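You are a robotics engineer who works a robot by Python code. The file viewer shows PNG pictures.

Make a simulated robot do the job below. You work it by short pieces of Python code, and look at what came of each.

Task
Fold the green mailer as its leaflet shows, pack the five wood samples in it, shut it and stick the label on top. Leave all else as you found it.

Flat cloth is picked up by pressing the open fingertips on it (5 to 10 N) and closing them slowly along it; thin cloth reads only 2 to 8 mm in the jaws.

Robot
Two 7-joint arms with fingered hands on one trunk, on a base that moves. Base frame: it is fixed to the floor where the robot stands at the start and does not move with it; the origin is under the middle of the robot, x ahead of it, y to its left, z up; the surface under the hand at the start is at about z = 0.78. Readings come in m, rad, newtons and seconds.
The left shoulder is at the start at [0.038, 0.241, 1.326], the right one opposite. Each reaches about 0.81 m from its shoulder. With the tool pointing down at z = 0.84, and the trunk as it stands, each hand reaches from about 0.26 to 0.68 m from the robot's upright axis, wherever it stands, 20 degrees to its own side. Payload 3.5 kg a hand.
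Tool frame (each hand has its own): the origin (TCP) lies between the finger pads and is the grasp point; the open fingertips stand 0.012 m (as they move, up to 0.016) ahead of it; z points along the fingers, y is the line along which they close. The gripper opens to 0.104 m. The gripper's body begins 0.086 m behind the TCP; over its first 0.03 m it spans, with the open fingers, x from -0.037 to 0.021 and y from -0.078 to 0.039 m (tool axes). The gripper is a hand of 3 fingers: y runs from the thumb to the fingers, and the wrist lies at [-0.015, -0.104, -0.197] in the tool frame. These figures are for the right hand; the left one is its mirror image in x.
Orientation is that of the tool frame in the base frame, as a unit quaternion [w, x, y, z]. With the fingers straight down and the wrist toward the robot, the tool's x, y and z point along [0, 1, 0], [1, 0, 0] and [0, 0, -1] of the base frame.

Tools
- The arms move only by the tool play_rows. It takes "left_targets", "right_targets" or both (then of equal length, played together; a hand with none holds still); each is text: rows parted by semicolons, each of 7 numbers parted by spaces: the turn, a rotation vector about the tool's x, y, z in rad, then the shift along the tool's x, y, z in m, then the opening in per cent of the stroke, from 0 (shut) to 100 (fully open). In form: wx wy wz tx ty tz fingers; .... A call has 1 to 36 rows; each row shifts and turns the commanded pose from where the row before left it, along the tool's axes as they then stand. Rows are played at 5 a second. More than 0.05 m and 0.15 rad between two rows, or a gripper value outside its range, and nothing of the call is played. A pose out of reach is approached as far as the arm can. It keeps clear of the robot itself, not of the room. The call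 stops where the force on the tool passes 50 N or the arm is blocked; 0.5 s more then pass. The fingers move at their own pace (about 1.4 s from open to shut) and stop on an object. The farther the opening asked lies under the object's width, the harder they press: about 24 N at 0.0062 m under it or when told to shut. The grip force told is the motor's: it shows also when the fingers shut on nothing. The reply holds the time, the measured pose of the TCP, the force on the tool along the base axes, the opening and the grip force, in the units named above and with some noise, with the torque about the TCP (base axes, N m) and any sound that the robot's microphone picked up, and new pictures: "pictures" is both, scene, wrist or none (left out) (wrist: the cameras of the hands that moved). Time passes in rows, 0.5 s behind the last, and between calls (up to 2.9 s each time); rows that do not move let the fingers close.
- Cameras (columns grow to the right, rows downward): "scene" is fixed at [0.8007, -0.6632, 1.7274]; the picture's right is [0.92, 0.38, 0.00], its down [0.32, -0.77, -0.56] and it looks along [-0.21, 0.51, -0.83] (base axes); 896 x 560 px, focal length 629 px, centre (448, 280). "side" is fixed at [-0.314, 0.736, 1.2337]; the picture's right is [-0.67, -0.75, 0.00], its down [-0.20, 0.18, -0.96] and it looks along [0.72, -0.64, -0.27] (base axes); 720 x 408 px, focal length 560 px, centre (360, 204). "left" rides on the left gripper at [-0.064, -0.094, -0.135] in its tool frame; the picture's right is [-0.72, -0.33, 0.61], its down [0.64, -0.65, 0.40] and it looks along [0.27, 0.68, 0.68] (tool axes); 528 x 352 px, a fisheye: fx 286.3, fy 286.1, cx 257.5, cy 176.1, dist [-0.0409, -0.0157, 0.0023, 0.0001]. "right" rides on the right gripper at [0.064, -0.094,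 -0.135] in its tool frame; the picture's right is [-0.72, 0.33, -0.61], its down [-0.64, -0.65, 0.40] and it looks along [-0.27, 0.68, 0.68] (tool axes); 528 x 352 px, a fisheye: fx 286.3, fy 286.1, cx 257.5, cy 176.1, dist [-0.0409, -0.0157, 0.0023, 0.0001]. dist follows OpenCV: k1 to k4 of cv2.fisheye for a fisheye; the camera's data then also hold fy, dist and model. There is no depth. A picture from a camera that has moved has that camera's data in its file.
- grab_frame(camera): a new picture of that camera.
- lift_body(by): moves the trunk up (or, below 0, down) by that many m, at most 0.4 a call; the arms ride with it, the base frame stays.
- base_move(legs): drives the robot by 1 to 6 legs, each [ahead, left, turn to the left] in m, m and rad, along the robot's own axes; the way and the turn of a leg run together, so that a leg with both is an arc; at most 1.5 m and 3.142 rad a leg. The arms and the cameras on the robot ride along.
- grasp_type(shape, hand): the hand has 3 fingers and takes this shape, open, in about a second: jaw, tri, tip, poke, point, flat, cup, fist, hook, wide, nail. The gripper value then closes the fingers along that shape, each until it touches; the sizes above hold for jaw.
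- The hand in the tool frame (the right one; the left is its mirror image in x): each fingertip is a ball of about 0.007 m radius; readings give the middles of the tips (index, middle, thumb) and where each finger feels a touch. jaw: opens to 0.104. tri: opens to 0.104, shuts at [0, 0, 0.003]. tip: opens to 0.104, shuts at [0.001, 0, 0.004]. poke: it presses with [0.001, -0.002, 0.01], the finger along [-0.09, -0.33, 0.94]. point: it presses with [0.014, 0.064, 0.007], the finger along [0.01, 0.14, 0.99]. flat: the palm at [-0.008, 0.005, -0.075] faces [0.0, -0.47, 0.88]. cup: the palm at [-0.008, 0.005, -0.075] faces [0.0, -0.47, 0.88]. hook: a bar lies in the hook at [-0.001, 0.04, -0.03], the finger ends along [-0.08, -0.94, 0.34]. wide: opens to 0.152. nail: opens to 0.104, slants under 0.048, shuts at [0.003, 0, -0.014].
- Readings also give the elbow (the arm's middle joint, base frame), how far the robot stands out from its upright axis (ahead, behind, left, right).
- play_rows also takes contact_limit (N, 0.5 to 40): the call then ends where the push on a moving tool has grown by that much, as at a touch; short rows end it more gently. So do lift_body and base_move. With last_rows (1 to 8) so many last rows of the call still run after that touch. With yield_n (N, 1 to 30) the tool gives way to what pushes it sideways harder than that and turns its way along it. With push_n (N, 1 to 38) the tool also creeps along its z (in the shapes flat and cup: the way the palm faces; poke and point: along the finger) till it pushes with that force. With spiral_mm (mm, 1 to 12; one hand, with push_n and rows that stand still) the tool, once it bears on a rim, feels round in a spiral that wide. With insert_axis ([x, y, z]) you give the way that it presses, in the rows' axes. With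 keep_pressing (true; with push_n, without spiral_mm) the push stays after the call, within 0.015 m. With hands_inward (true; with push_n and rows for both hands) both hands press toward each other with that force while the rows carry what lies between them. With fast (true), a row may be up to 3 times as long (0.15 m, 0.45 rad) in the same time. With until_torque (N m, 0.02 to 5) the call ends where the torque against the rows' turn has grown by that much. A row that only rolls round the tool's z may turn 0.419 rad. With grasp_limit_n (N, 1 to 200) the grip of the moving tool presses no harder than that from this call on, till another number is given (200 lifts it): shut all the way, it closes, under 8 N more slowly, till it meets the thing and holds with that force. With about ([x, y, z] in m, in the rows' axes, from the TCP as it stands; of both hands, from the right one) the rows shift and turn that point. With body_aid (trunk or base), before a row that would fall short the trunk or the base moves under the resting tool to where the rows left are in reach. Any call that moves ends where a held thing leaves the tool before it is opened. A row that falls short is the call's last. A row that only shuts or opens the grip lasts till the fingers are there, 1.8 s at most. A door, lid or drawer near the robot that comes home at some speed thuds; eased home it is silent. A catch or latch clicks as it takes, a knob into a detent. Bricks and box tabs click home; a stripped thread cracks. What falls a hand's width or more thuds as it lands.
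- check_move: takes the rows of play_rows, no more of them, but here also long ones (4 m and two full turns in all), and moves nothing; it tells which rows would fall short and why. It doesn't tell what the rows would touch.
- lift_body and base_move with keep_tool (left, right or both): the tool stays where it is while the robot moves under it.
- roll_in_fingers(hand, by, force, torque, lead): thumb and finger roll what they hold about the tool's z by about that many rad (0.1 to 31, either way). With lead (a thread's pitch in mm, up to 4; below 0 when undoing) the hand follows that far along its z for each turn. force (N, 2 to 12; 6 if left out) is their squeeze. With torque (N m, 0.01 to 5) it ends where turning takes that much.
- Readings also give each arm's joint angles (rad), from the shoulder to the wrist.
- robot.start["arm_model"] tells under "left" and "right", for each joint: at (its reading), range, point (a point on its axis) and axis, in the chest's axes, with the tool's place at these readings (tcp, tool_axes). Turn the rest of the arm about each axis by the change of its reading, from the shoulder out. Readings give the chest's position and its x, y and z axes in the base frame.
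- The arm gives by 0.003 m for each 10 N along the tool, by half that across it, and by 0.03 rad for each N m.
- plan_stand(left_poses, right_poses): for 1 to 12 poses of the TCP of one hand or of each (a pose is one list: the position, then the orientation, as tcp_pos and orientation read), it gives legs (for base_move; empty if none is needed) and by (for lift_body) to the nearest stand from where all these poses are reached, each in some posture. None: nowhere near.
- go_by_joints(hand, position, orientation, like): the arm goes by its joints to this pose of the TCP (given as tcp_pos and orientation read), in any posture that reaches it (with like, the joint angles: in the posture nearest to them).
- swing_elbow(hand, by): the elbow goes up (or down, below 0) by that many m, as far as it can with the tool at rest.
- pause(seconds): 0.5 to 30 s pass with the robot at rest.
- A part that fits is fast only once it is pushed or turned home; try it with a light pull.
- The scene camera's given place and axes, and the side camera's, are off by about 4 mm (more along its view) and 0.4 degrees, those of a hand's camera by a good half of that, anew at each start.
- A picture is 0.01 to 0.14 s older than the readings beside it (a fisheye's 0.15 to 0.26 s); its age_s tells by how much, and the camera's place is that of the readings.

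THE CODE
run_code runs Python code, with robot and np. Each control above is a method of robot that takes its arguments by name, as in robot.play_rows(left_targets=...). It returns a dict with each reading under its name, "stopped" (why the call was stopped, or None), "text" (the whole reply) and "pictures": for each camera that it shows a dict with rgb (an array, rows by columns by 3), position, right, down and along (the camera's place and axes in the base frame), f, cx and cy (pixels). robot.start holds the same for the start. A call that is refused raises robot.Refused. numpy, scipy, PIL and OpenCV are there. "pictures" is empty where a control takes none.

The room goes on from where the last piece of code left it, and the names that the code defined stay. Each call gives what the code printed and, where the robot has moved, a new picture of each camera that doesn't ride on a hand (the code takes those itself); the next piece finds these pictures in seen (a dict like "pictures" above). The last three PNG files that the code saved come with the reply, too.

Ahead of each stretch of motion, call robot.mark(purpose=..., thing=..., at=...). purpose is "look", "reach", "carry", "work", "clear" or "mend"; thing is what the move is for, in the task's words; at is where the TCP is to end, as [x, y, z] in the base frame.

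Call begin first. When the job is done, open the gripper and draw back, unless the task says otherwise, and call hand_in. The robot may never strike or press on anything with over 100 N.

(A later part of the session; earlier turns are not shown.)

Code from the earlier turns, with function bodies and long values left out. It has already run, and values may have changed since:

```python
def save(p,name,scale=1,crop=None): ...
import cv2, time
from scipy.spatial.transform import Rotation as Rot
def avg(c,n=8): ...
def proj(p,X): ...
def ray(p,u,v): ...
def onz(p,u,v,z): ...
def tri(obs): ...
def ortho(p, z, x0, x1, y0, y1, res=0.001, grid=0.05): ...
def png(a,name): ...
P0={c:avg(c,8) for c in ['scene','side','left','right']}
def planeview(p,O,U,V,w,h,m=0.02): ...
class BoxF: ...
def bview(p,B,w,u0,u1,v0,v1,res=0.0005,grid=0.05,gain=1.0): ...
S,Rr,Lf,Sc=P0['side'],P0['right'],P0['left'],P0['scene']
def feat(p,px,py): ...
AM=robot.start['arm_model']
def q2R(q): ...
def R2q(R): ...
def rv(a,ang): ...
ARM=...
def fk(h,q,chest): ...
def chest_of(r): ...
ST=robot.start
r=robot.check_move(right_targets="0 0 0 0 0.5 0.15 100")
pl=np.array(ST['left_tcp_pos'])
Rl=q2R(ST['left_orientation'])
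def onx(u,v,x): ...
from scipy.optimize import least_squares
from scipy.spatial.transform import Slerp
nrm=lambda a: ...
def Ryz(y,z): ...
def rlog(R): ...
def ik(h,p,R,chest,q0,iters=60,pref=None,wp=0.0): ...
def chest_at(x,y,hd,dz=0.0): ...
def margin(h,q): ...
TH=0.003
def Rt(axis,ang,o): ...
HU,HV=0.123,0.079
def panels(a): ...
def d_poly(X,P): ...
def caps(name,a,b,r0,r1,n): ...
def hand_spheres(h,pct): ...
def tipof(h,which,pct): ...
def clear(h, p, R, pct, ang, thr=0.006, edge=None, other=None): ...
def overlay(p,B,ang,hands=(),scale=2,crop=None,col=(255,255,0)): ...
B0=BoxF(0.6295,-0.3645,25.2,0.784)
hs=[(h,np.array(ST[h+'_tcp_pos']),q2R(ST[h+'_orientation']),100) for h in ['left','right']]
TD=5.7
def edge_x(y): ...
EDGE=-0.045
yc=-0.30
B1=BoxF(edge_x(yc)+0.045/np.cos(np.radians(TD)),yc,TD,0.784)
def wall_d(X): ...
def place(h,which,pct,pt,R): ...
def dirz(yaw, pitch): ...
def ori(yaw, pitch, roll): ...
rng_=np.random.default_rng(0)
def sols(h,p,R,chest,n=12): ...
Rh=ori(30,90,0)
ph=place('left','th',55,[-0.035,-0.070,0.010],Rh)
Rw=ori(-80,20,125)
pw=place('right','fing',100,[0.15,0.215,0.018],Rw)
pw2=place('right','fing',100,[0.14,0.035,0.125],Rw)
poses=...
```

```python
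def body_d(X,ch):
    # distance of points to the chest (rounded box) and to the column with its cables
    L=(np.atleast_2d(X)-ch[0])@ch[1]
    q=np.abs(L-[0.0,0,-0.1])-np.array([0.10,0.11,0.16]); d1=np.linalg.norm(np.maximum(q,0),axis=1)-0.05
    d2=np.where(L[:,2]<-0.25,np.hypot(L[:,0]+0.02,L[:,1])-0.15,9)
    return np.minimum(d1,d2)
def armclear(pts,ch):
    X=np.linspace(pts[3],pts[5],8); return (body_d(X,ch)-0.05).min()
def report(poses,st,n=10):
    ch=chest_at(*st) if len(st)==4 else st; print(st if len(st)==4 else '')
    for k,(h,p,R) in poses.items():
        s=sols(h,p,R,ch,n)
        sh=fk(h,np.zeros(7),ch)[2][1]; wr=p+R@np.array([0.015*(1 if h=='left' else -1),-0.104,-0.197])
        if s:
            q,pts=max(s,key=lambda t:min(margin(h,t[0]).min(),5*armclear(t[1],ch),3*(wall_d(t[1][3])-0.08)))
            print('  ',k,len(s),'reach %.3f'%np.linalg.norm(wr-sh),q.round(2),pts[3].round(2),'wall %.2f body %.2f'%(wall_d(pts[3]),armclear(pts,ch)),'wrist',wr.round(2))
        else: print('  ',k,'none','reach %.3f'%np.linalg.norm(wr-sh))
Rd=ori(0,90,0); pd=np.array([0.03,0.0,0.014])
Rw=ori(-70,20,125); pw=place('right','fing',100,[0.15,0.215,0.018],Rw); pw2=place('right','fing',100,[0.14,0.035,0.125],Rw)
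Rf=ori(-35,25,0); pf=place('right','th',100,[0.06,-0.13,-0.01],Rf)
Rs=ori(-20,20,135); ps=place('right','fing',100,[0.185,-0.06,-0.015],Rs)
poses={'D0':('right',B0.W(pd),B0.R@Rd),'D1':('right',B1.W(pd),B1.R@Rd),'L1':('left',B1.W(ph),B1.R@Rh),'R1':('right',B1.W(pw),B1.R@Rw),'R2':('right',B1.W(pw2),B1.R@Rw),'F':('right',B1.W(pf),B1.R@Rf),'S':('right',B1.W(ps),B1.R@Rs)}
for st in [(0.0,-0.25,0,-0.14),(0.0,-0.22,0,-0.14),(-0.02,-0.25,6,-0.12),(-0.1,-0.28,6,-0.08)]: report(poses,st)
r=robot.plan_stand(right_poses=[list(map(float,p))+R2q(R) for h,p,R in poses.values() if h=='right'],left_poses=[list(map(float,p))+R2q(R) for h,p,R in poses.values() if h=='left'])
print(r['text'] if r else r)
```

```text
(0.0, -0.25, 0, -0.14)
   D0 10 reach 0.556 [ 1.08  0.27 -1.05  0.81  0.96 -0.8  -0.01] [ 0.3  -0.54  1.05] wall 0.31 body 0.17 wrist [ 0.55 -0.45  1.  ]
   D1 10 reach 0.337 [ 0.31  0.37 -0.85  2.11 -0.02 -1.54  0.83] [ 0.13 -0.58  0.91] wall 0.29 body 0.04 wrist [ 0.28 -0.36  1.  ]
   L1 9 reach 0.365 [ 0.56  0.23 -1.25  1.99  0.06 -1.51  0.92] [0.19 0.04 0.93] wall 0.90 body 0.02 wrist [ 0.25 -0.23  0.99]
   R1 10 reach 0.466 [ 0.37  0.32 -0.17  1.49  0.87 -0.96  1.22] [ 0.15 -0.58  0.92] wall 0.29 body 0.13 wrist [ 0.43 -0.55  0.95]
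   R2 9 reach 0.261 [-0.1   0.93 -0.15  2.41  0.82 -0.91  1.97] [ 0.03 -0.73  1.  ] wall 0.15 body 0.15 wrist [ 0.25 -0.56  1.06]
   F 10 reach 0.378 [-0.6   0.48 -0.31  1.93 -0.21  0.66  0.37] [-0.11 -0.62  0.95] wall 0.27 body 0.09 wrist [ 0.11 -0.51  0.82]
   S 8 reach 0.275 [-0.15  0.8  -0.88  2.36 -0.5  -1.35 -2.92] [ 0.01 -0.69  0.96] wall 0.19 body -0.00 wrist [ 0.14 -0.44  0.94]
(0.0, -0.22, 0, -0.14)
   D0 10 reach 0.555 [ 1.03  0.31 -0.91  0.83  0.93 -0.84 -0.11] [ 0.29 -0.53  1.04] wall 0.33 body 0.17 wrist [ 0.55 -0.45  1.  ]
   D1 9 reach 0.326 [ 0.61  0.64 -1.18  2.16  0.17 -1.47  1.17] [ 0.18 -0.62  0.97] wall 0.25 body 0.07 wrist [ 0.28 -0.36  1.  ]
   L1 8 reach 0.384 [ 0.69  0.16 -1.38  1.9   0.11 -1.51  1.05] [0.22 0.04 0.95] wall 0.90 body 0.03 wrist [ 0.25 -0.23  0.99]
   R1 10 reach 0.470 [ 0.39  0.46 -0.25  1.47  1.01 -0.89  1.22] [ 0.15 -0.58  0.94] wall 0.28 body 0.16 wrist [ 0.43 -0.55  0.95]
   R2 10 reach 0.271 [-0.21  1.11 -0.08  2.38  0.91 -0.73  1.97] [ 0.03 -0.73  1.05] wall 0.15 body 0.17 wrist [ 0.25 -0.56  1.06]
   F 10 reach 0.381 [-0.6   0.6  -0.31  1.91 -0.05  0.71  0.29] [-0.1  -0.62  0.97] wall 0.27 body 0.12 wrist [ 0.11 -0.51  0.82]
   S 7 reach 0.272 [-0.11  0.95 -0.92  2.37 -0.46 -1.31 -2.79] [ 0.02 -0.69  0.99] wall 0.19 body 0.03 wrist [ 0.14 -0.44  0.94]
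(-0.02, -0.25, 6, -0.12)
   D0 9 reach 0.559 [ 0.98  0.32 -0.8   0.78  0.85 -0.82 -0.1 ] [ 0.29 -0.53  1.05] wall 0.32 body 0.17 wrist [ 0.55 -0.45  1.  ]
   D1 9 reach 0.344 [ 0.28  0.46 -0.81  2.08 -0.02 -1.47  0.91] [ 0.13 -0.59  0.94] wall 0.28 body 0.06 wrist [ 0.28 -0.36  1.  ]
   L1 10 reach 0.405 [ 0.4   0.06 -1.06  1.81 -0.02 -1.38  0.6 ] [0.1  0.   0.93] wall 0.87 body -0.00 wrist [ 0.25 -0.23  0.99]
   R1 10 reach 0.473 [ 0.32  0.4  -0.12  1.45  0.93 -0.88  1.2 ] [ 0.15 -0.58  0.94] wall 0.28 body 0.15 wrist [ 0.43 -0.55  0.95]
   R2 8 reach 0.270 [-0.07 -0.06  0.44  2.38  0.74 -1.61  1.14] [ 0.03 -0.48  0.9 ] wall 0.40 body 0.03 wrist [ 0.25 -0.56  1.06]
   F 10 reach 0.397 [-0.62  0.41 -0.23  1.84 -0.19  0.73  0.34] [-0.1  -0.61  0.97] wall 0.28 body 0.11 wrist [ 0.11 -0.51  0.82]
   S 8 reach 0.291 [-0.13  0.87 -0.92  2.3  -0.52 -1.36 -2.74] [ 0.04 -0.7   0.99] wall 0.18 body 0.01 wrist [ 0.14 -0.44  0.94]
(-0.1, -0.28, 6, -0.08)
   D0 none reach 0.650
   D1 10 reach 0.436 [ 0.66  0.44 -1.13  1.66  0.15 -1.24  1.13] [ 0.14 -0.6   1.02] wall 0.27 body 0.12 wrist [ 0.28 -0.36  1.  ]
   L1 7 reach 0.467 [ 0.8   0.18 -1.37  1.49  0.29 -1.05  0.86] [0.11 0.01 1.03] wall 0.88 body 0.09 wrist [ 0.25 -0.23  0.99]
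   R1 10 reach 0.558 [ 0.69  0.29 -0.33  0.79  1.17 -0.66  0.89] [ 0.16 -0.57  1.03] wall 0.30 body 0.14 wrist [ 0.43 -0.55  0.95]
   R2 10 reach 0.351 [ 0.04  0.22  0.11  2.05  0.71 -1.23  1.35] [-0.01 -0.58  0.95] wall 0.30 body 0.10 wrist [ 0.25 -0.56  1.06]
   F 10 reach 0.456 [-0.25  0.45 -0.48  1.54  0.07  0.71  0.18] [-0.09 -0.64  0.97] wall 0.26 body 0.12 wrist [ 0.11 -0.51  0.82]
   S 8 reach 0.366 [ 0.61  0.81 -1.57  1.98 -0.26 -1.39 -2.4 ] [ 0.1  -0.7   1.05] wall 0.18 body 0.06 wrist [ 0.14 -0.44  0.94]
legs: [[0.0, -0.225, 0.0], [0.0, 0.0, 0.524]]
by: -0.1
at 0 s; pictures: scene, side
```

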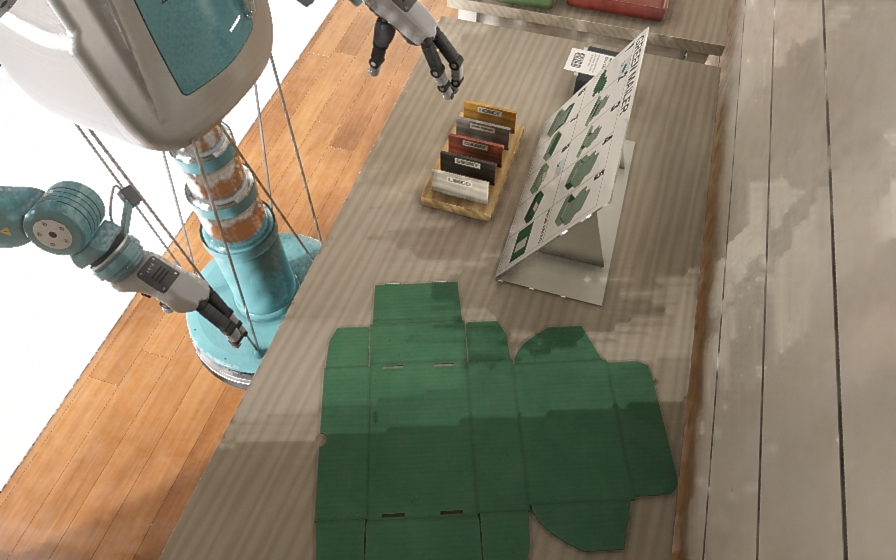

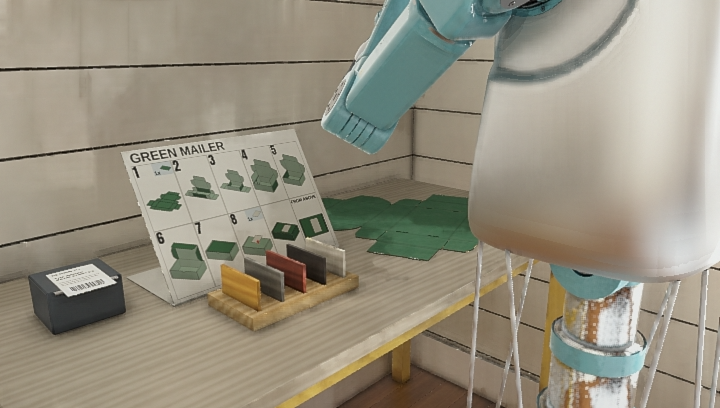

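```python
from scipy.interpolate import PchipInterpolator, CubicSpline
RS=dict(ST); PCT={'left':100.,'right':100.}; LOG=[]
def meas(h,r=None):
    r=r or RS; return np.array(r[h+'_tcp_pos']),q2R(r[h+'_orientation'])
CMD={h:meas(h) for h in ['left','right']}
def show(r,hands=('left','right')):
    print('t',r.get('clock'),'stopped:',r['stopped'])
    known=set(ST.keys())
    for h in hands:
        p,R=meas(h,r)
        print(' ',h,'p',p,'dcmd mm',((p-CMD[h][0])*1e3).round(1),'drot',rlog(R@CMD[h][1].T).round(3),'F',r[h+'_wrist_force'],'T',r[h+'_torque'],'w',r[h+'_grip_width'],r[h+'_gripper_force'])
        print('     q',r[h+'_joint angles'],'elbow',r[h+'_elbow'],'wall %.2f'%wall_d(r[h+'_elbow']))
    for k,v in r.items():
        if k not in known: print('  *',k,':',v)
def took(r,sync=()):
    global RS
    RS=r; LOG.append({k:v for k,v in r.items() if k!='pictures'})
    for h in sync: CMD[h]=meas(h)
    return r
def spline(wps,step=0.035,rstep=0.12,n=None,ease=True):
    # wps: list of (p,R,pct), first is the start; gives poses after the start
    P_=np.array([w[0] for w in wps]); Rs=Rot.from_matrix([w[1] for w in wps]); G=np.array([w[2] for w in wps],float)
    seg=[max(np.linalg.norm(P_[i+1]-P_[i])/step,np.linalg.norm(rlog(wps[i+1][1]@wps[i][1].T))/rstep,abs(G[i+1]-G[i])/14,1e-3) for i in range(len(wps)-1)]
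    s=np.r_[0,np.cumsum(seg)]
    fp=PchipInterpolator(s,P_); fr=Slerp(s,Rs)
    m=n or int(np.ceil(s[-1]*(1.2 if ease else 1.0)))
    while True:
        t=np.linspace(0,1,m+1)
        if ease: t=t-0.2*np.sin(2*np.pi*t)/(2*np.pi)*1.5
        t=np.clip(t*s[-1],0,s[-1]); out=[(fp(x),fr(x).as_matrix(),float(np.interp(x,s,G))) for x in t]
        ok=all(np.linalg.norm(out[i+1][0]-out[i][0])<0.049 and np.linalg.norm(rlog(out[i+1][1]@out[i][1].T))<0.147 for i in range(m))
        if ok: return out[1:]
        m+=1
def rows(h,path,start=None):
    p,R=start or CMD[h]; out=[]
    for pp,RR,g in path:
        w=rlog(R.T@RR); t=R.T@(pp-p); out.append(' '.join('%.5f'%x for x in np.r_[w,t])+' %.1f'%np.clip(g,0,100)); p,R=pp,RR
    return '; '.join(out)
def cur(h): return (CMD[h][0],CMD[h][1],PCT[h])
def inW(B,path): return [(B.W(p),B.R@R,g) for p,R,g in path]
def inB(B,pose): return (B.B(pose[0]),B.R.T@pose[1])+tuple(pose[2:])
def pad(path,n): return path+[path[-1]]*(n-len(path))
def check(left=None,right=None):
    kw={}
    n=max(len(left or []),len(right or []))
    if left: kw['left_targets']=rows('left',pad(left,n))
    if right: kw['right_targets']=rows('right',pad(right,n))
    print(robot.check_move(**kw)['text'])
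def play(left=None,right=None,quiet=False,**kw):
    n=max(len(left or []),len(right or [])); hs=[]
    for h,pa in (('left',left),('right',right)):
        if pa: kw[h+'_targets']=rows(h,pad(pa,n)); hs.append((h,pa))
    r=took(robot.play_rows(**kw))
    for h,pa in hs: CMD[h]=(pa[-1][0],pa[-1][1]); PCT[h]=pa[-1][2]
    if not quiet: show(r)
    if r['stopped'] or 'push_n' in kw or 'yield_n' in kw:
        for h,pa in hs: CMD[h]=meas(h)
    return r
def mark(purpose,thing,at): robot.mark(purpose=purpose,thing=thing,at=[round(float(x),3) for x in at])
mark('reach','green mailer',B0.W(pd))
r=took(robot.base_move(legs=[[0.0,-0.24,0.10]]),('left','right')); print(r['text'])
r=took(robot.lift_body(by=-0.11),('left','right')); print(r['text'])
```

```text
clock: 2.3
left_tcp_pos: [0.4818, -0.1908, 1.1312]
left_orientation: [0.0, 0.67, 0.742, 0.0]
left_wrist_force: [-0.6, -1.0, -0.3]
left_torque: [-0.04, 0.01, -0.02]
left_grip_width: 0.1037
left_gripper_force: 0.0
left_shape: jaw
left_fingertips: [[-0.0064, 0.0577, 0.0027], [0.0113, 0.059, 0.0042], [0.0, -0.0583, 0.0021]]
left_joint angles: [0.906, -0.054, -0.775, 1.824, 0.119, -2.009, 0.822]
left_elbow: [0.2667, -0.006, 1.1449]
right_tcp_pos: [0.3627, -0.5862, 0.9483]
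right_orientation: [0.0, 0.669, 0.743, 0.0]
right_wrist_force: [-0.2, 0.7, 0.2]
right_torque: [0.0, -0.02, 0.02]
right_grip_width: 0.1036
right_gripper_force: 0.0
right_shape: jaw
right_fingertips: [[0.0063, 0.0578, 0.0021], [-0.0111, 0.0594, 0.0043], [-0.0002, -0.0587, 0.002]]
right_joint angles: [-0.667, 0.935, 0.286, 2.288, 0.571, -0.937, 0.522]
right_elbow: [0.0073, -0.7321, 1.1776]
trunk travel left (down, up): [-0.421, 0.333]
robot x, y, heading: [0.0126, -0.2396, 0.104]
stands out: [0.549, 0.24, 0.303, 0.564]
chest position: [0.0305, -0.2372, 1.3266]
chest axes: [[0.9934, 0.103, -0.0511], [-0.1031, 0.9947, -0.0004], [0.0507, 0.0057, 0.9987]]
clock: 4.2
left_tcp_pos: [0.4817, -0.1919, 1.0213]
left_orientation: [0.0, 0.67, 0.743, 0.0]
left_wrist_force: [0.2, 0.3, -0.3]
left_torque: [0.01, -0.01, 0.0]
left_grip_width: 0.1037
left_gripper_force: 0.0
left_shape: jaw
left_fingertips: [[-0.0064, 0.0577, 0.0027], [0.0113, 0.059, 0.0042], [0.0, -0.0583, 0.0021]]
left_joint angles: [1.133, 0.099, -0.993, 1.915, 0.403, -2.012, 1.131]
left_elbow: [0.3128, 0.0408, 1.0702]
right_tcp_pos: [0.3622, -0.587, 0.8396]
right_orientation: [0.0, 0.669, 0.743, 0.0]
right_wrist_force: [0.1, 1.0, -0.8]
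right_torque: [0.01, 0.05, -0.03]
right_grip_width: 0.1036
right_gripper_force: 0.1
right_shape: jaw
right_fingertips: [[0.0063, 0.0578, 0.0021], [-0.0111, 0.0594, 0.0043], [-0.0002, -0.0587, 0.002]]
right_joint angles: [-0.658, 0.777, 0.384, 2.344, 0.595, -0.983, 0.365]
right_elbow: [-0.0041, -0.7026, 1.048]
trunk travel left (down, up): [-0.311, 0.443]
robot x, y, heading: [0.0125, -0.2399, 0.104]
stands out: [0.549, 0.24, 0.316, 0.534]
chest position: [0.0545, -0.2354, 1.2175]
chest axes: [[0.9878, 0.1024, -0.1176], [-0.1031, 0.9947, 0.0], [0.117, 0.0121, 0.9931]]
at 4 s; pictures: scene, side
```

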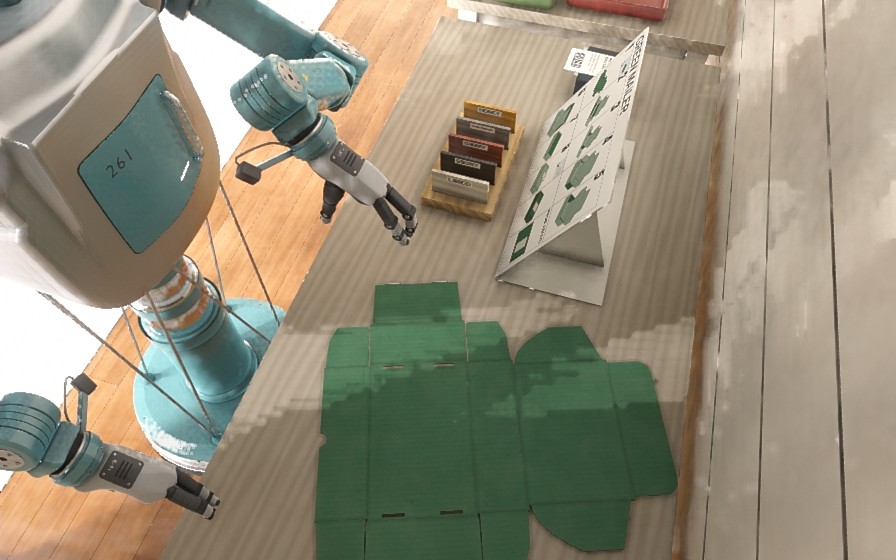

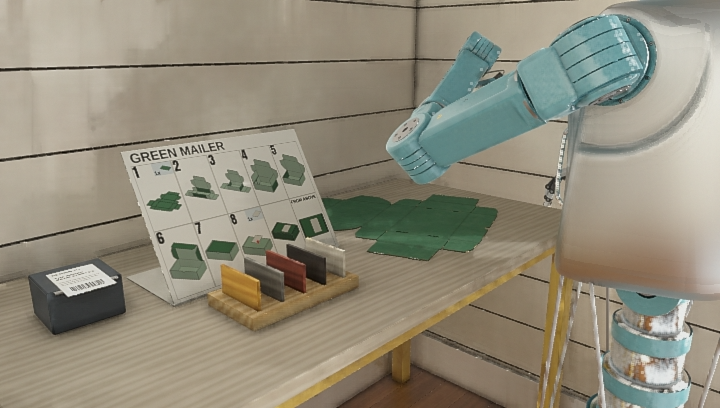

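```python
P1={c:avg(c,3) for c in ['scene','side','left','right']}; RS1=dict(RS)
pd=np.array([0.03,0.0,0.026])
w1=(np.array([0.50,-0.47,0.85]),B0.R@ori(10,90,0),100)
w2=(B0.W(pd+[0,-0.01,0.02]),B0.R@Rd,100)
w3=(B0.W(pd),B0.R@Rd,100)
path=spline([cur('right'),w1,w2,w3]); print(len(path)); check(right=path)
print(w3[0]+w3[1]@tipof('right','idx',100))
png(np.concatenate([bview(P1['left'],B0,0.003,-0.3,0.3,-0.2,0.42,0.001,gain=1.4),bview(P1['right'],B0,0.003,-0.3,0.3,-0.2,0.42,0.001,gain=1.4)],1),'a.png')
```

```text
13
every row is in reach
right fingertips at the last pose, as now bent (base frame): [[0.692, -0.361, 0.805], [0.7, -0.376, 0.804], [0.589, -0.416, 0.806]]
[ 0.6931 -0.3611  0.807 ]
at 4 s; pictures: scene, side, a.png
```

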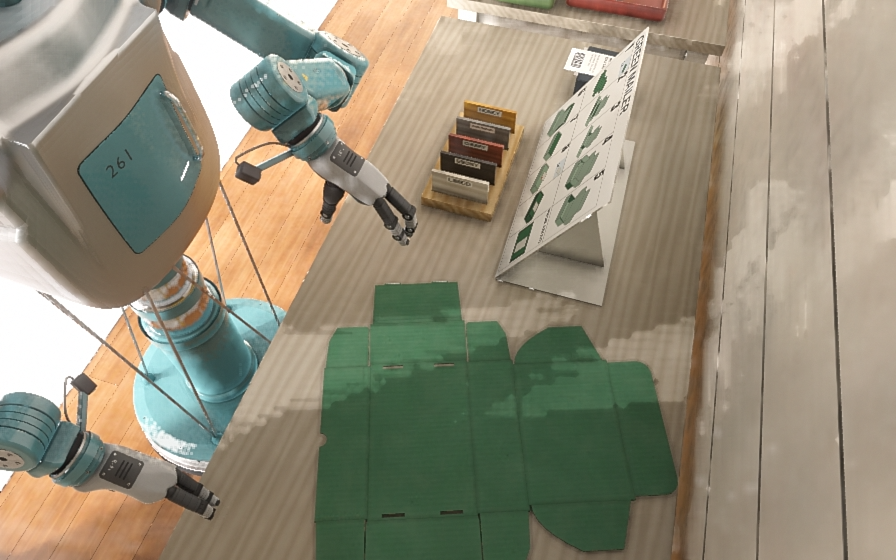

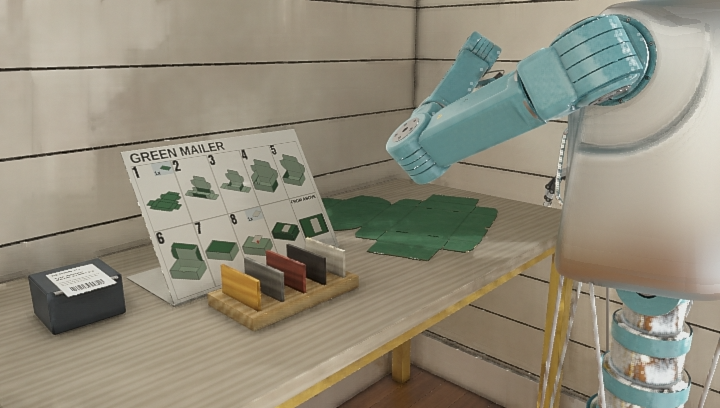

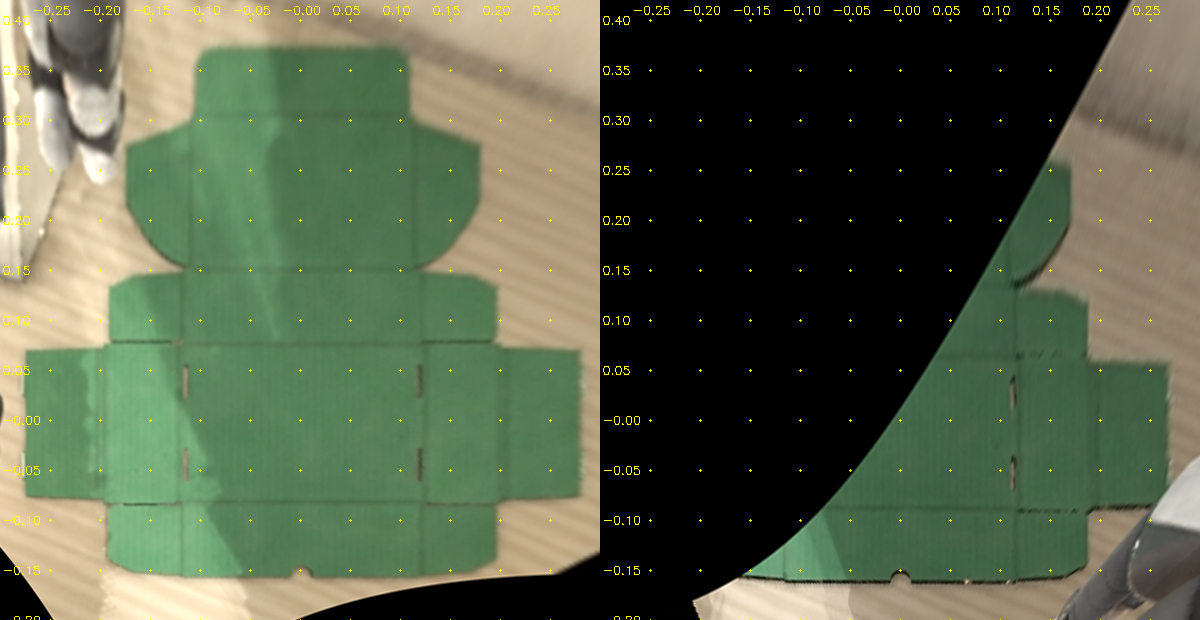

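```python
mark('reach','green mailer',B0.W([0.03,0,0.012]))
r=play(right=path)
p,R,g=cur('right')
r=play(right=[(p+[0,0,-0.004*i],R,g) for i in range(1,7)],contact_limit=4)
print(r['text'])
```

```text
t 7.3 stopped: None
  left p [ 0.4821 -0.1915  1.0198] dcmd mm [ 0.4  0.4 -1.5] drot [0. 0. 0.] F [-0.7, 0.4, 0.6] T [0.05, -0.02, 0.01] w 0.1037 0.1
     q [1.133, 0.099, -0.993, 1.915, 0.401, -2.011, 1.131] elbow [0.31, 0.0414, 1.0696] wall 0.89
  right p [ 0.6422 -0.3902  0.8073] dcmd mm [-0.1  1.4 -2.7] drot [0.    0.004 0.002] F [0.1, 0.2, -0.2] T [0.03, 0.01, -0.02] w 0.1036 0.1
     q [0.744, 0.379, -0.508, 1.253, 0.599, -1.04, -0.021] elbow [0.2949, -0.5539, 0.9983] wall 0.30
  * right joints allow a turn about the tool's z of : [1.745, -0.873]
t 9.0 stopped: stopped in row 6 (right hand): the force on the tool changed by as much as was asked; the commanded pose now lies on the row's line, as far along as the tool got
  left p [ 0.4819 -0.1914  1.0197] dcmd mm [ 0.2  0.5 -1.6] drot [0. 0. 0.] F [0.5, -0.2, 0.2] T [0.03, 0.01, 0.02] w 0.1037 0.1
     q [1.131, 0.099, -0.993, 1.915, 0.401, -2.011, 1.131] elbow [0.31, 0.0414, 1.0696] wall 0.89
  right p [ 0.6433 -0.3907  0.7939] dcmd mm [1.  0.9 7.9] drot [0.003 0.001 0.002] F [-1.0, -0.2, -0.2] T [0.0, -0.04, -0.02] w 0.1039 0.1
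     q [0.733, 0.367, -0.511, 1.215, 0.593, -0.997, -0.037] elbow [0.2918, -0.5475, 0.9968] wall 0.31
  * right_touch : [None, [-0.0095, 0.0615, 0.0118], None]
  * right joints allow a turn about the tool's z of : [1.745, -0.873]
  * stopped in row 6 (right hand) : the force on the tool changed by as much as was asked; the commanded pose now lies on the row's line, as far along as the tool got
clock: 9.0
left_tcp_pos: [0.4819, -0.1914, 1.0197]
left_orientation: [0.0, 0.67, 0.743, 0.0]
left_wrist_force: [0.5, -0.2, 0.2]
left_torque: [0.03, 0.01, 0.02]
left_grip_width: 0.1037
left_gripper_force: 0.1
left_shape: jaw
left_fingertips: [[-0.0064, 0.0577, 0.0027], [0.0113, 0.059, 0.0042], [0.0, -0.0583, 0.0021]]
left_joint angles: [1.131, 0.099, -0.993, 1.915, 0.401, -2.011, 1.131]
left_elbow: [0.31, 0.0414, 1.0696]
right_tcp_pos: [0.6433, -0.3907, 0.7939]
right_orientation: [-0.001, 0.535, 0.845, 0.001]
right_wrist_force: [-1.0, -0.2, -0.2]
right_torque: [0.0, -0.04, -0.02]
right_grip_width: 0.1039
right_gripper_force: 0.1
right_shape: jaw
right_fingertips: [[0.0063, 0.0578, 0.0021], [-0.0111, 0.0594, 0.0043], [-0.0002, -0.0587, 0.002]]
right_touch: [-, [-0.0095, 0.0615, 0.0118], -]
right_joint angles: [0.733, 0.367, -0.511, 1.215, 0.593, -0.997, -0.037]
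right_elbow: [0.2918, -0.5475, 0.9968]
right joints allow a turn about the tool's z of: [1.745, -0.873]
trunk travel left (down, up): [-0.312, 0.442]
robot x, y, heading: [0.0126, -0.2398, 0.104]
stands out: [0.691, 0.24, 0.316, 0.407]
chest position: [0.0546, -0.2354, 1.2173]
chest axes: [[0.9878, 0.1024, -0.1177], [-0.1032, 0.9947, 0.0], [0.117, 0.0122, 0.9931]]
stopped in row 6 (right hand): the force on the tool changed by as much as was asked; the commanded pose now lies on the row's line, as far along as the tool got
at 9 s; pictures: scene, side
```

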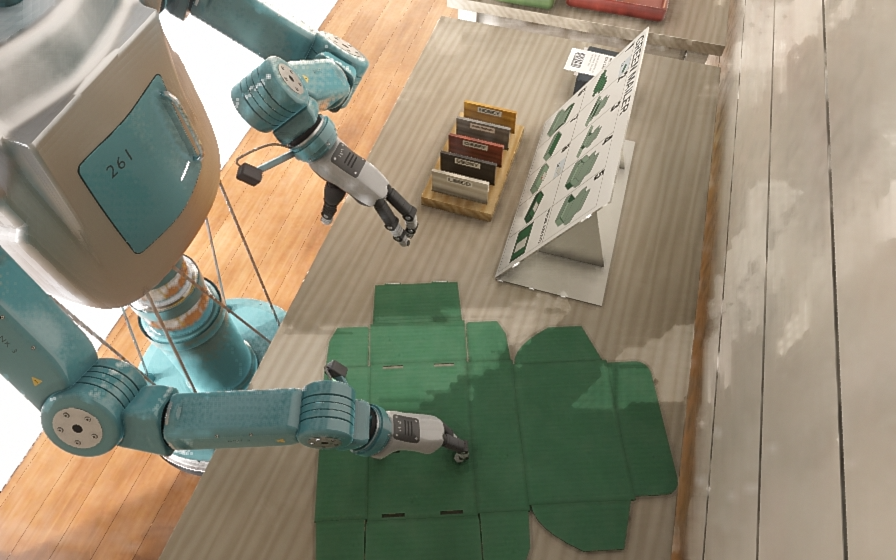

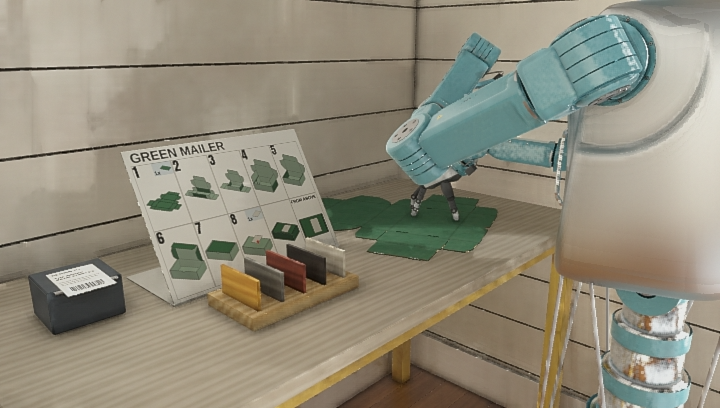

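```python
P2={c:avg(c,3) for c in ['scene','side','right']}; RS2=dict(RS)
def green(p):
    a=p['rgb'].astype(np.float32)+4; return np.log(a[...,1]/a[...,0])
DIM0=dict(ui=0.282,vi=0.0745,ue=0.197,vf=0.156,uw=0.180,ut=0.109,vt=0.381,veo=0.151)
def segs(D):
    S=[]
    for s in (1,-1):
        S+=[((s*D['ui'],-0.02),(s*D['ui'],0.02),(s,0)),((s*D['ui'],0.06),(s*D['ui'],0.068),(s,0)),((s*D['ui'],-0.06),(s*D['ui'],-0.068),(s,0)),
            ((s*D['uw'],0.232),(s*D['uw'],0.272),(s,0)),((s*D['ut'],0.322),(s*D['ut'],0.358),(s,0)),((s*0.02,-D['vf']),(s*0.115,-D['vf']),(0,-1)),((0,D['vt']),(s*0.085,D['vt']),(0,1))]
        for t in (1,-1):
            S+=[((s*0.22,t*(D['vi']+0.001)),(s*0.272,t*(D['vi']-0.001)),(0,t)),((s*D['ue'],t*0.095),(s*D['ue'],t*0.13),(s,0))]
    return S
def outline(D,n=6):
    X=[];N=[]
    for a,b,nn in segs(D):
        for t in np.linspace(0,1,n): X.append(np.array(a)*(1-t)+np.array(b)*t); N.append(nn)
    return np.array(X),np.array(N,float)
from scipy.ndimage import map_coordinates
def edgeobs(p,Bx,D,L=8):
    G=green(p); X,N=outline(D); out=[]
    for i,(x,n) in enumerate(zip(X,N)):
        a=proj(p,Bx.W([x[0],x[1],0.0015])); tt=proj(p,Bx.W([x[0]-n[1]*0.002,x[1]+n[0]*0.002,0.0015]))-a; o=proj(p,Bx.W([x[0]+n[0]*0.002,x[1]+n[1]*0.002,0.0015]))-a
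        if not(10<a[0]<G.shape[1]-10 and 10<a[1]<G.shape[0]-10): continue
        m=nrm([tt[1],-tt[0]]); m=m*np.sign(m@o); s=np.arange(-L,L+0.01,0.25); Q=a+s[:,None]*m
        g=map_coordinates(G,[Q[:,1],Q[:,0]],order=1); gi,go=g[:4].mean(),g[-4:].mean()
        if gi<0.2 or not(-0.25<go<-0.04): continue
        col=np.stack([map_coordinates(p['rgb'][...,k].astype(float),[Q[:,1],Q[:,0]],order=1) for k in range(3)],1)
        c=col[:,1]-col[:,0]; ci,co=c[:6].mean(),c[-6:].mean(); k=np.where(c<(ci+co)/2)[0]
        if len(k)==0 or k[0]<4 or k[0]>len(s)-4: continue
        out.append((i,Q[k[0]]-0.125*m,m))
    return out
def adj(p,d):
    q=dict(p); M=np.stack([p['right'],p['down'],p['along']],1); M2=M@Rot.from_rotvec(d[3:6]).as_matrix()
    q['position']=p['position']+M@d[:3]; q['right'],q['down'],q['along']=M2.T; return q
CAL={c:np.zeros(6) for c in ['scene','side','left','right']}
IM=[('scene',P0['scene']),('side',P1['side']),('left',P0['left']),('left',P1['left']),('right',P0['right']),('right',P1['right']),('right',P2['right'])]
Bx=BoxF(0.629,-0.363,25.2,0.7795); D=dict(DIM0)
ties=[[(1,121.5,152),(0,648,27)],[(1,294.5,129),(0,609,204),(2,246,76)],[(0,497,277),(2,364,194.5)],[(1,174,306),(2,220,317)]]
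for it in range(3):
    OB=[edgeobs(adj(p,CAL[c]),Bx,D,8 if it==0 else 5) for c,p in IM]; print([len(o) for o in OB])
    def unpack(x):
        return BoxF(x[0],x[1],x[2],0.7795),dict(zip(DIM0,x[3:11])),{c:x[11+6*i:17+6*i] for i,c in enumerate(CAL)},x[35:].reshape(-1,6)
    def res(x):
        b,d,cal,per=unpack(x); X,_=outline(d); Xw=b.W(np.c_[X,np.full(len(X),0.0015)]); R_=[]; cams=[]
        for j,((c,p),ob) in enumerate(zip(IM,OB)):
            q=adj(p,cal[c]+per[j]); cams.append(q)
            if not ob: continue
            uv=proj(q,Xw[[o[0] for o in ob]]); R_+=list(((uv-np.array([o[1] for o in ob]))*np.array([o[2] for o in ob])).sum(1)/1.0)
        for t in ties:
            o=[(cams[j],u,v) for j,u,v in t]; X_,_=tri(o)
            for q,u,v in o: R_+=list((proj(q,X_)-[u,v])/0.7)
        for c in cal: R_+=list(cal[c]/(np.array([.003,.003,.006,.005,.005,.005])*(1 if c in('scene','side') else 0.6)))
        for j,(c,p) in enumerate(IM): R_+=list(per[j]/(np.array([.0006]*3+[.001]*3)*(0.01 if c in('scene','side') else 1)))
        R_+=[(d[k]-DIM0[k])/0.004 for k in d]
        return np.array(R_)
    x0=np.r_[Bx.o[:2],Bx.deg,list(D.values()),np.concatenate(list(CAL.values())),np.zeros(6*len(IM))]
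    sol=least_squares(res,x0,loss='soft_l1',x_scale=np.r_[.001,.001,.1,np.full(len(x0)-3,.001)],max_nfev=25)
    Bx,D,CAL,per=unpack(sol.x); print(Bx.o,Bx.deg,{k:round(v,4) for k,v in D.items()},np.sqrt(np.mean(sol.fun**2)))
print(CAL); print(per)
png(bview(adj(P2['right'],CAL['right']+per[6]),Bx,0.0025,-0.05,0.3,-0.17,0.2,0.0003,grid=0.025,gain=1.5),'a.png')
png(bview(adj(P0['scene'],CAL['scene']),Bx,0.0025,-0.3,0.2,-0.17,0.4,0.0005,gain=1.5),'b.png')
```

```text
[83, 91, 115, 126, 75, 49, 19]
[ 0.6319 -0.365   0.7795] 25.19611110376014 {'ui': np.float64(0.2792), 'vi': np.float64(0.075), 'ue': np.float64(0.1954), 'vf': np.float64(0.1547), 'uw': np.float64(0.1784), 'ut': np.float64(0.1077), 'vt': np.float64(0.3797), 'veo': np.float64(0.151)} 0.5943865233159878
[88, 93, 116, 129, 77, 51, 19]
[ 0.6319 -0.3653  0.7795] 25.202393496728536 {'ui': np.float64(0.2792), 'vi': np.float64(0.0749), 'ue': np.float64(0.1955), 'vf': np.float64(0.1546), 'uw': np.float64(0.1785), 'ut': np.float64(0.1077), 'vt': np.float64(0.3798), 'veo': np.float64(0.151)} 0.24700676181787498
[88, 93, 116, 129, 77, 51, 19]
[ 0.632  -0.3653  0.7795] 25.20512076444336 {'ui': np.float64(0.2793), 'vi': np.float64(0.0749), 'ue': np.float64(0.1955), 'vf': np.float64(0.1547), 'uw': np.float64(0.1786), 'ut': np.float64(0.1077), 'vt': np.float64(0.3797), 'veo': np.float64(0.151)} 0.25031825715334277
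{'scene': array([ 0.0007, -0.0005,  0.0056, -0.0056,  0.002 ,  0.0026]), 'side': array([-0.0009, -0.0004, -0.0047, -0.0031,  0.0006, -0.    ]), 'left': array([-0.    , -0.0003,  0.0038, -0.0038, -0.0012,  0.002 ]), 'right': array([ 0.0005,  0.0021, -0.0037,  0.0015,  0.0021, -0.0003])}
[[ 0.     -0.      0.     -0.      0.      0.    ]
 [-0.     -0.     -0.     -0.      0.     -0.    ]
 [ 0.0005  0.0002  0.0002 -0.0009  0.0003  0.0011]
 [-0.0005 -0.0003 -0.0001  0.0004 -0.0005 -0.0006]
 [-0.0002 -0.0001 -0.0002  0.0005 -0.0002 -0.0004]
 [ 0.0003  0.0001  0.     -0.0002  0.0004  0.0002]
 [-0.      0.0001  0.0001 -0.0001  0.      0.0001]]
at 9 s; pictures: a.png, b.png
```

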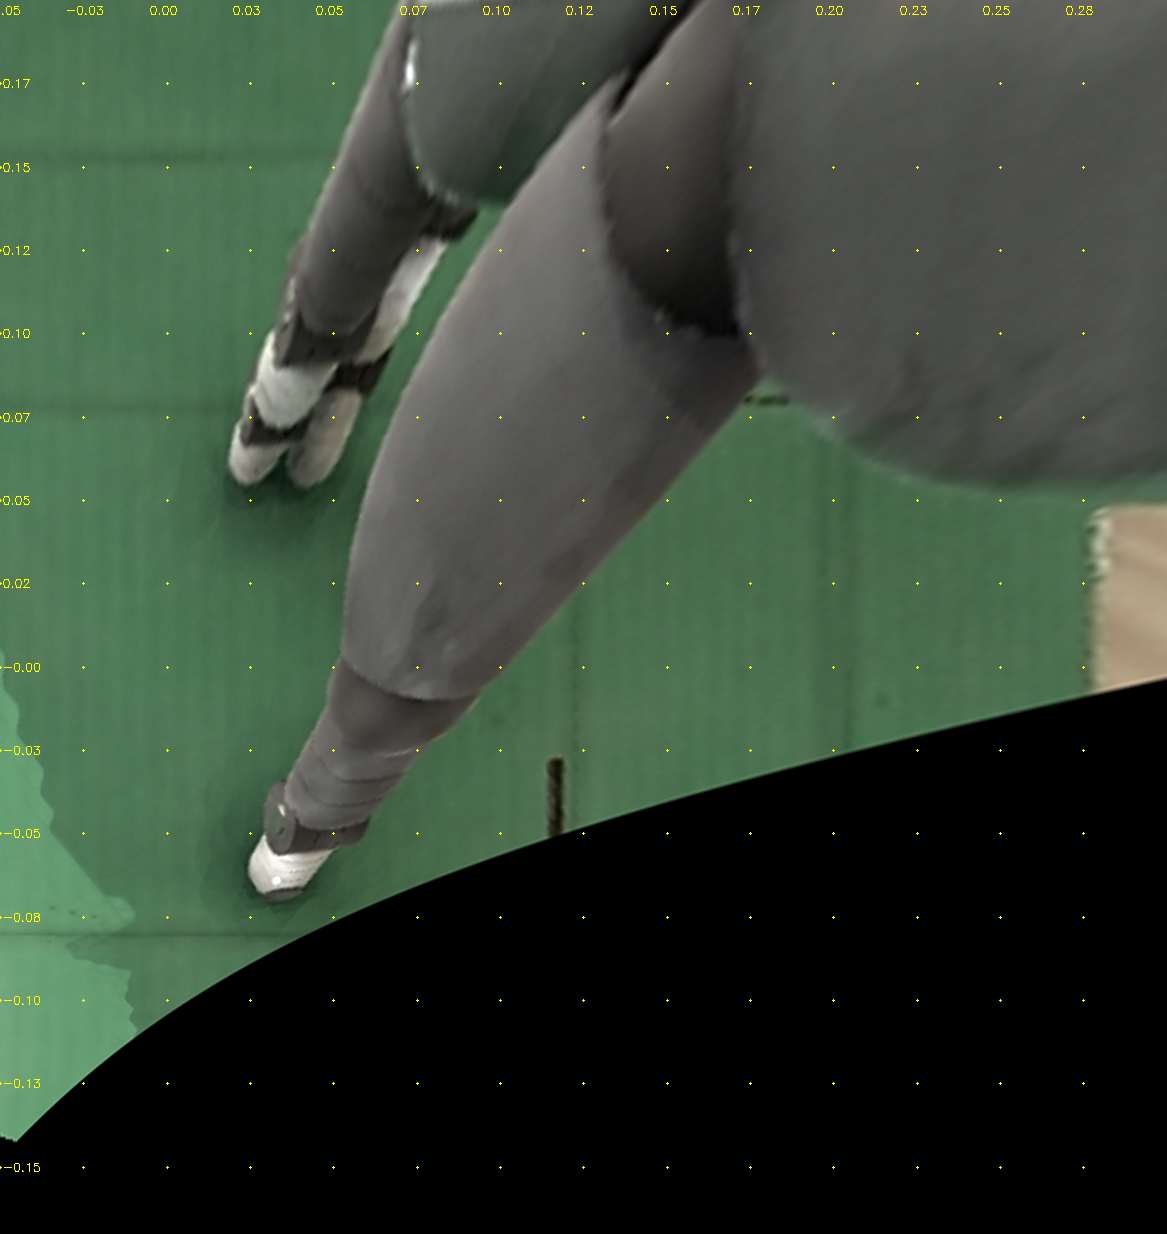

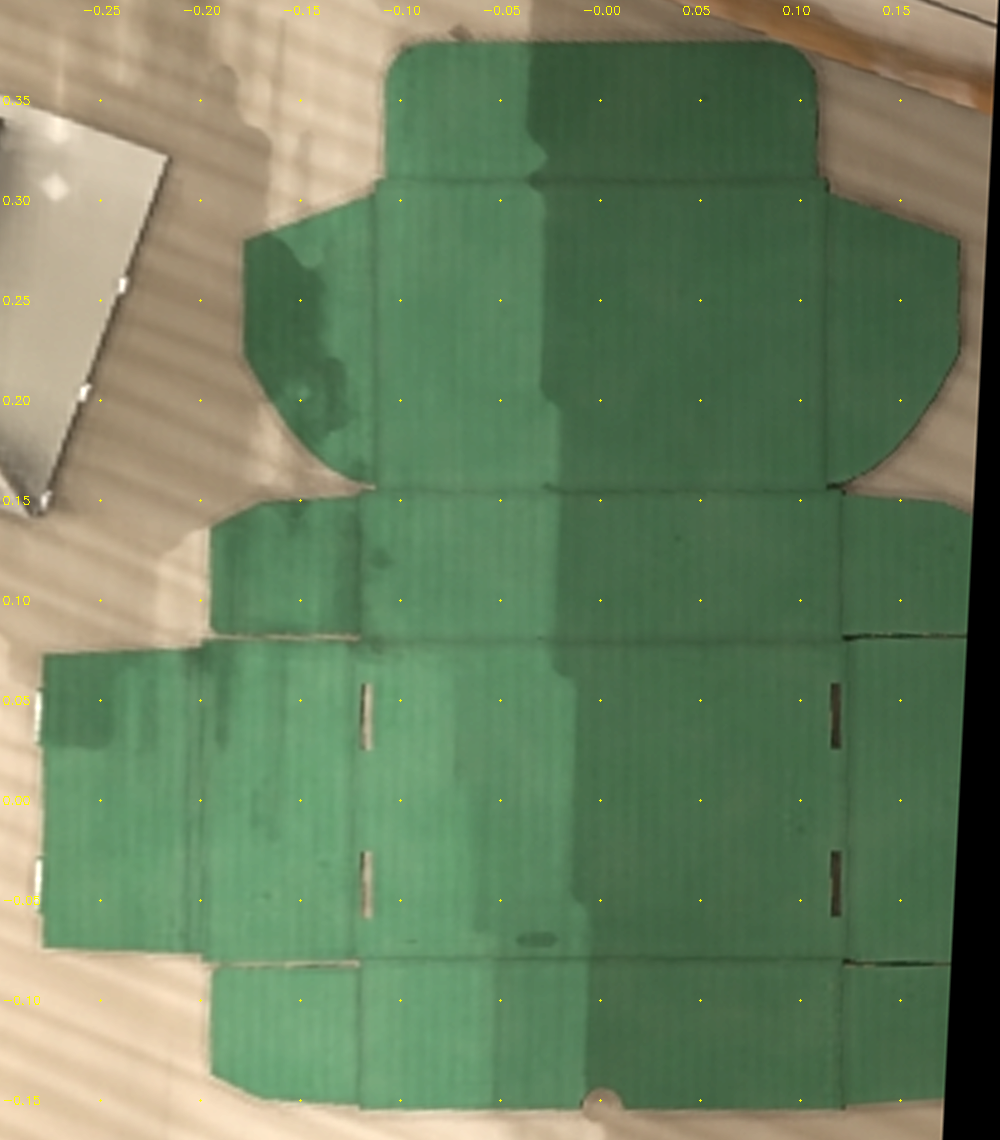

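```python
ZT=0.7797; TH=0.0023
B0=BoxF(Bx.o[0],Bx.o[1],Bx.deg,ZT)
def cam(c,n=3): return adj(avg(c,n),CAL[c])
Sc=adj(P0['scene'],CAL['scene']); Sd=adj(P1['side'],CAL['side'])
B1=BoxF(0.378,-0.30,TD,ZT)
ims=[bview(p,B1,0,-0.45,0.45,-0.10,0.0,0.0006,grid=0.025) for p in [Sc,Sd,adj(P0['right'],CAL['right']),adj(P0['left'],CAL['left']),adj(P1['left'],CAL['left'])]]
png(np.concatenate(ims,0),'a.png')
```

```text
at 9 s; pictures: a.png
```

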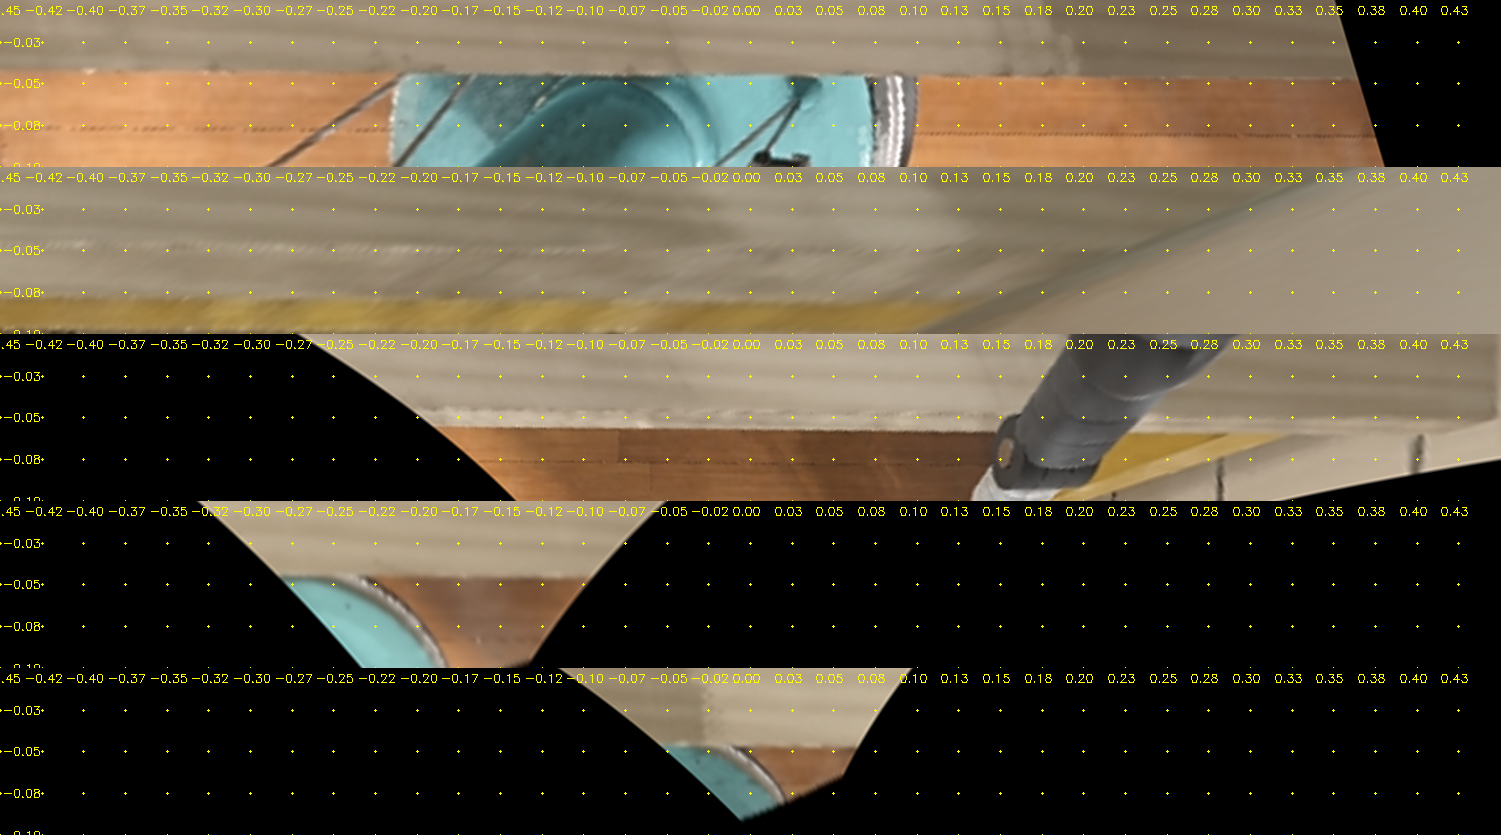

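```python
TD=5.35
TF=BoxF(*(B1.W([0,-0.046,0])[:2]),TD,ZT)
B1=BoxF(*(TF.W([0,0.042,0])[:2]),TD,ZT); print(B1.o)
p,R,g=cur('right'); pb=B0.B(p); Rb=rv([1,0,0],np.radians(1.0))@B0.R.T@R
print(pb,Rb@tipof('right','th',100),Rb@tipof('right','mid',100))
pb[2]-=0.001
press=[(B0.W(pb),B0.R@Rb,100)]*4
def blend(t): 
    o=B0.o*(1-t)+B1.o*t; return BoxF(o[0],o[1],B0.deg*(1-t)+B1.deg*t,ZT)
ts=np.linspace(0,1,17)[1:]; ts=ts-0.6*np.sin(2*np.pi*ts)/(2*np.pi)
drag=[(blend(t).W(pb),blend(t).R@Rb,100) for t in ts]
check(right=press+drag)
```

```text
[ 0.374  -0.3007  0.7797]
[ 0.0278 -0.0006  0.0142] [ 0.0001 -0.059  -0.0031] [ 0.0109  0.0591 -0.003 ]
every row is in reach
right fingertips at the last pose, as now bent (base frame): [[0.433, -0.316, 0.791], [0.435, -0.333, 0.79], [0.317, -0.333, 0.79]]
at 9 s; pictures: scene, side
```

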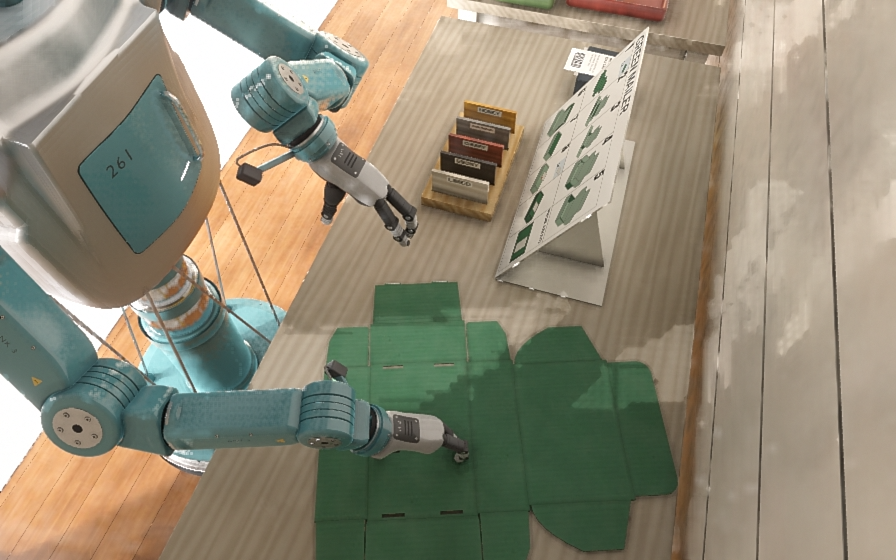

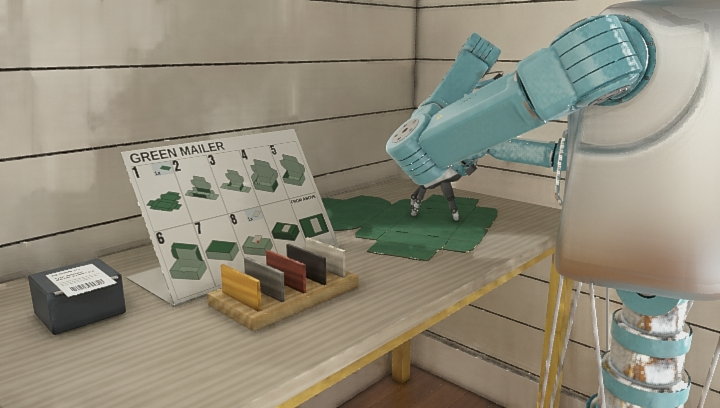

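```python
mark('carry','green mailer',drag[-1][0])
r=play(right=press+drag,push_n=7)
```

```text
t 13.5 stopped: None
  left p [ 0.482  -0.1915  1.0198] dcmd mm [ 0.3  0.4 -1.5] drot [0. 0. 0.] F [-0.5, -0.1, -0.7] T [-0.01, 0.01, 0.0] w 0.1037 0.0
     q [1.131, 0.099, -0.993, 1.915, 0.401, -2.011, 1.131] elbow [0.31, 0.0414, 1.0696] wall 0.89
  right p [ 0.3781 -0.3277  0.7921] dcmd mm [ 2.   0.7 -0.8] drot [ 0.    -0.022  0.001] F [3.0, -0.7, 7.4] T [-0.07, -0.52, -0.04] w 0.1038 0.1
     q [-0.066, 0.293, -0.606, 2.218, -0.297, -1.36, 0.679] elbow [0.0766, -0.5468, 0.9234] wall 0.32
  * right_touch : [None, [-0.0098, 0.0617, 0.0115], None]
  * right joints allow a turn about the tool's z of : [0.524, -5.061]
at 14 s; pictures: scene, side
```

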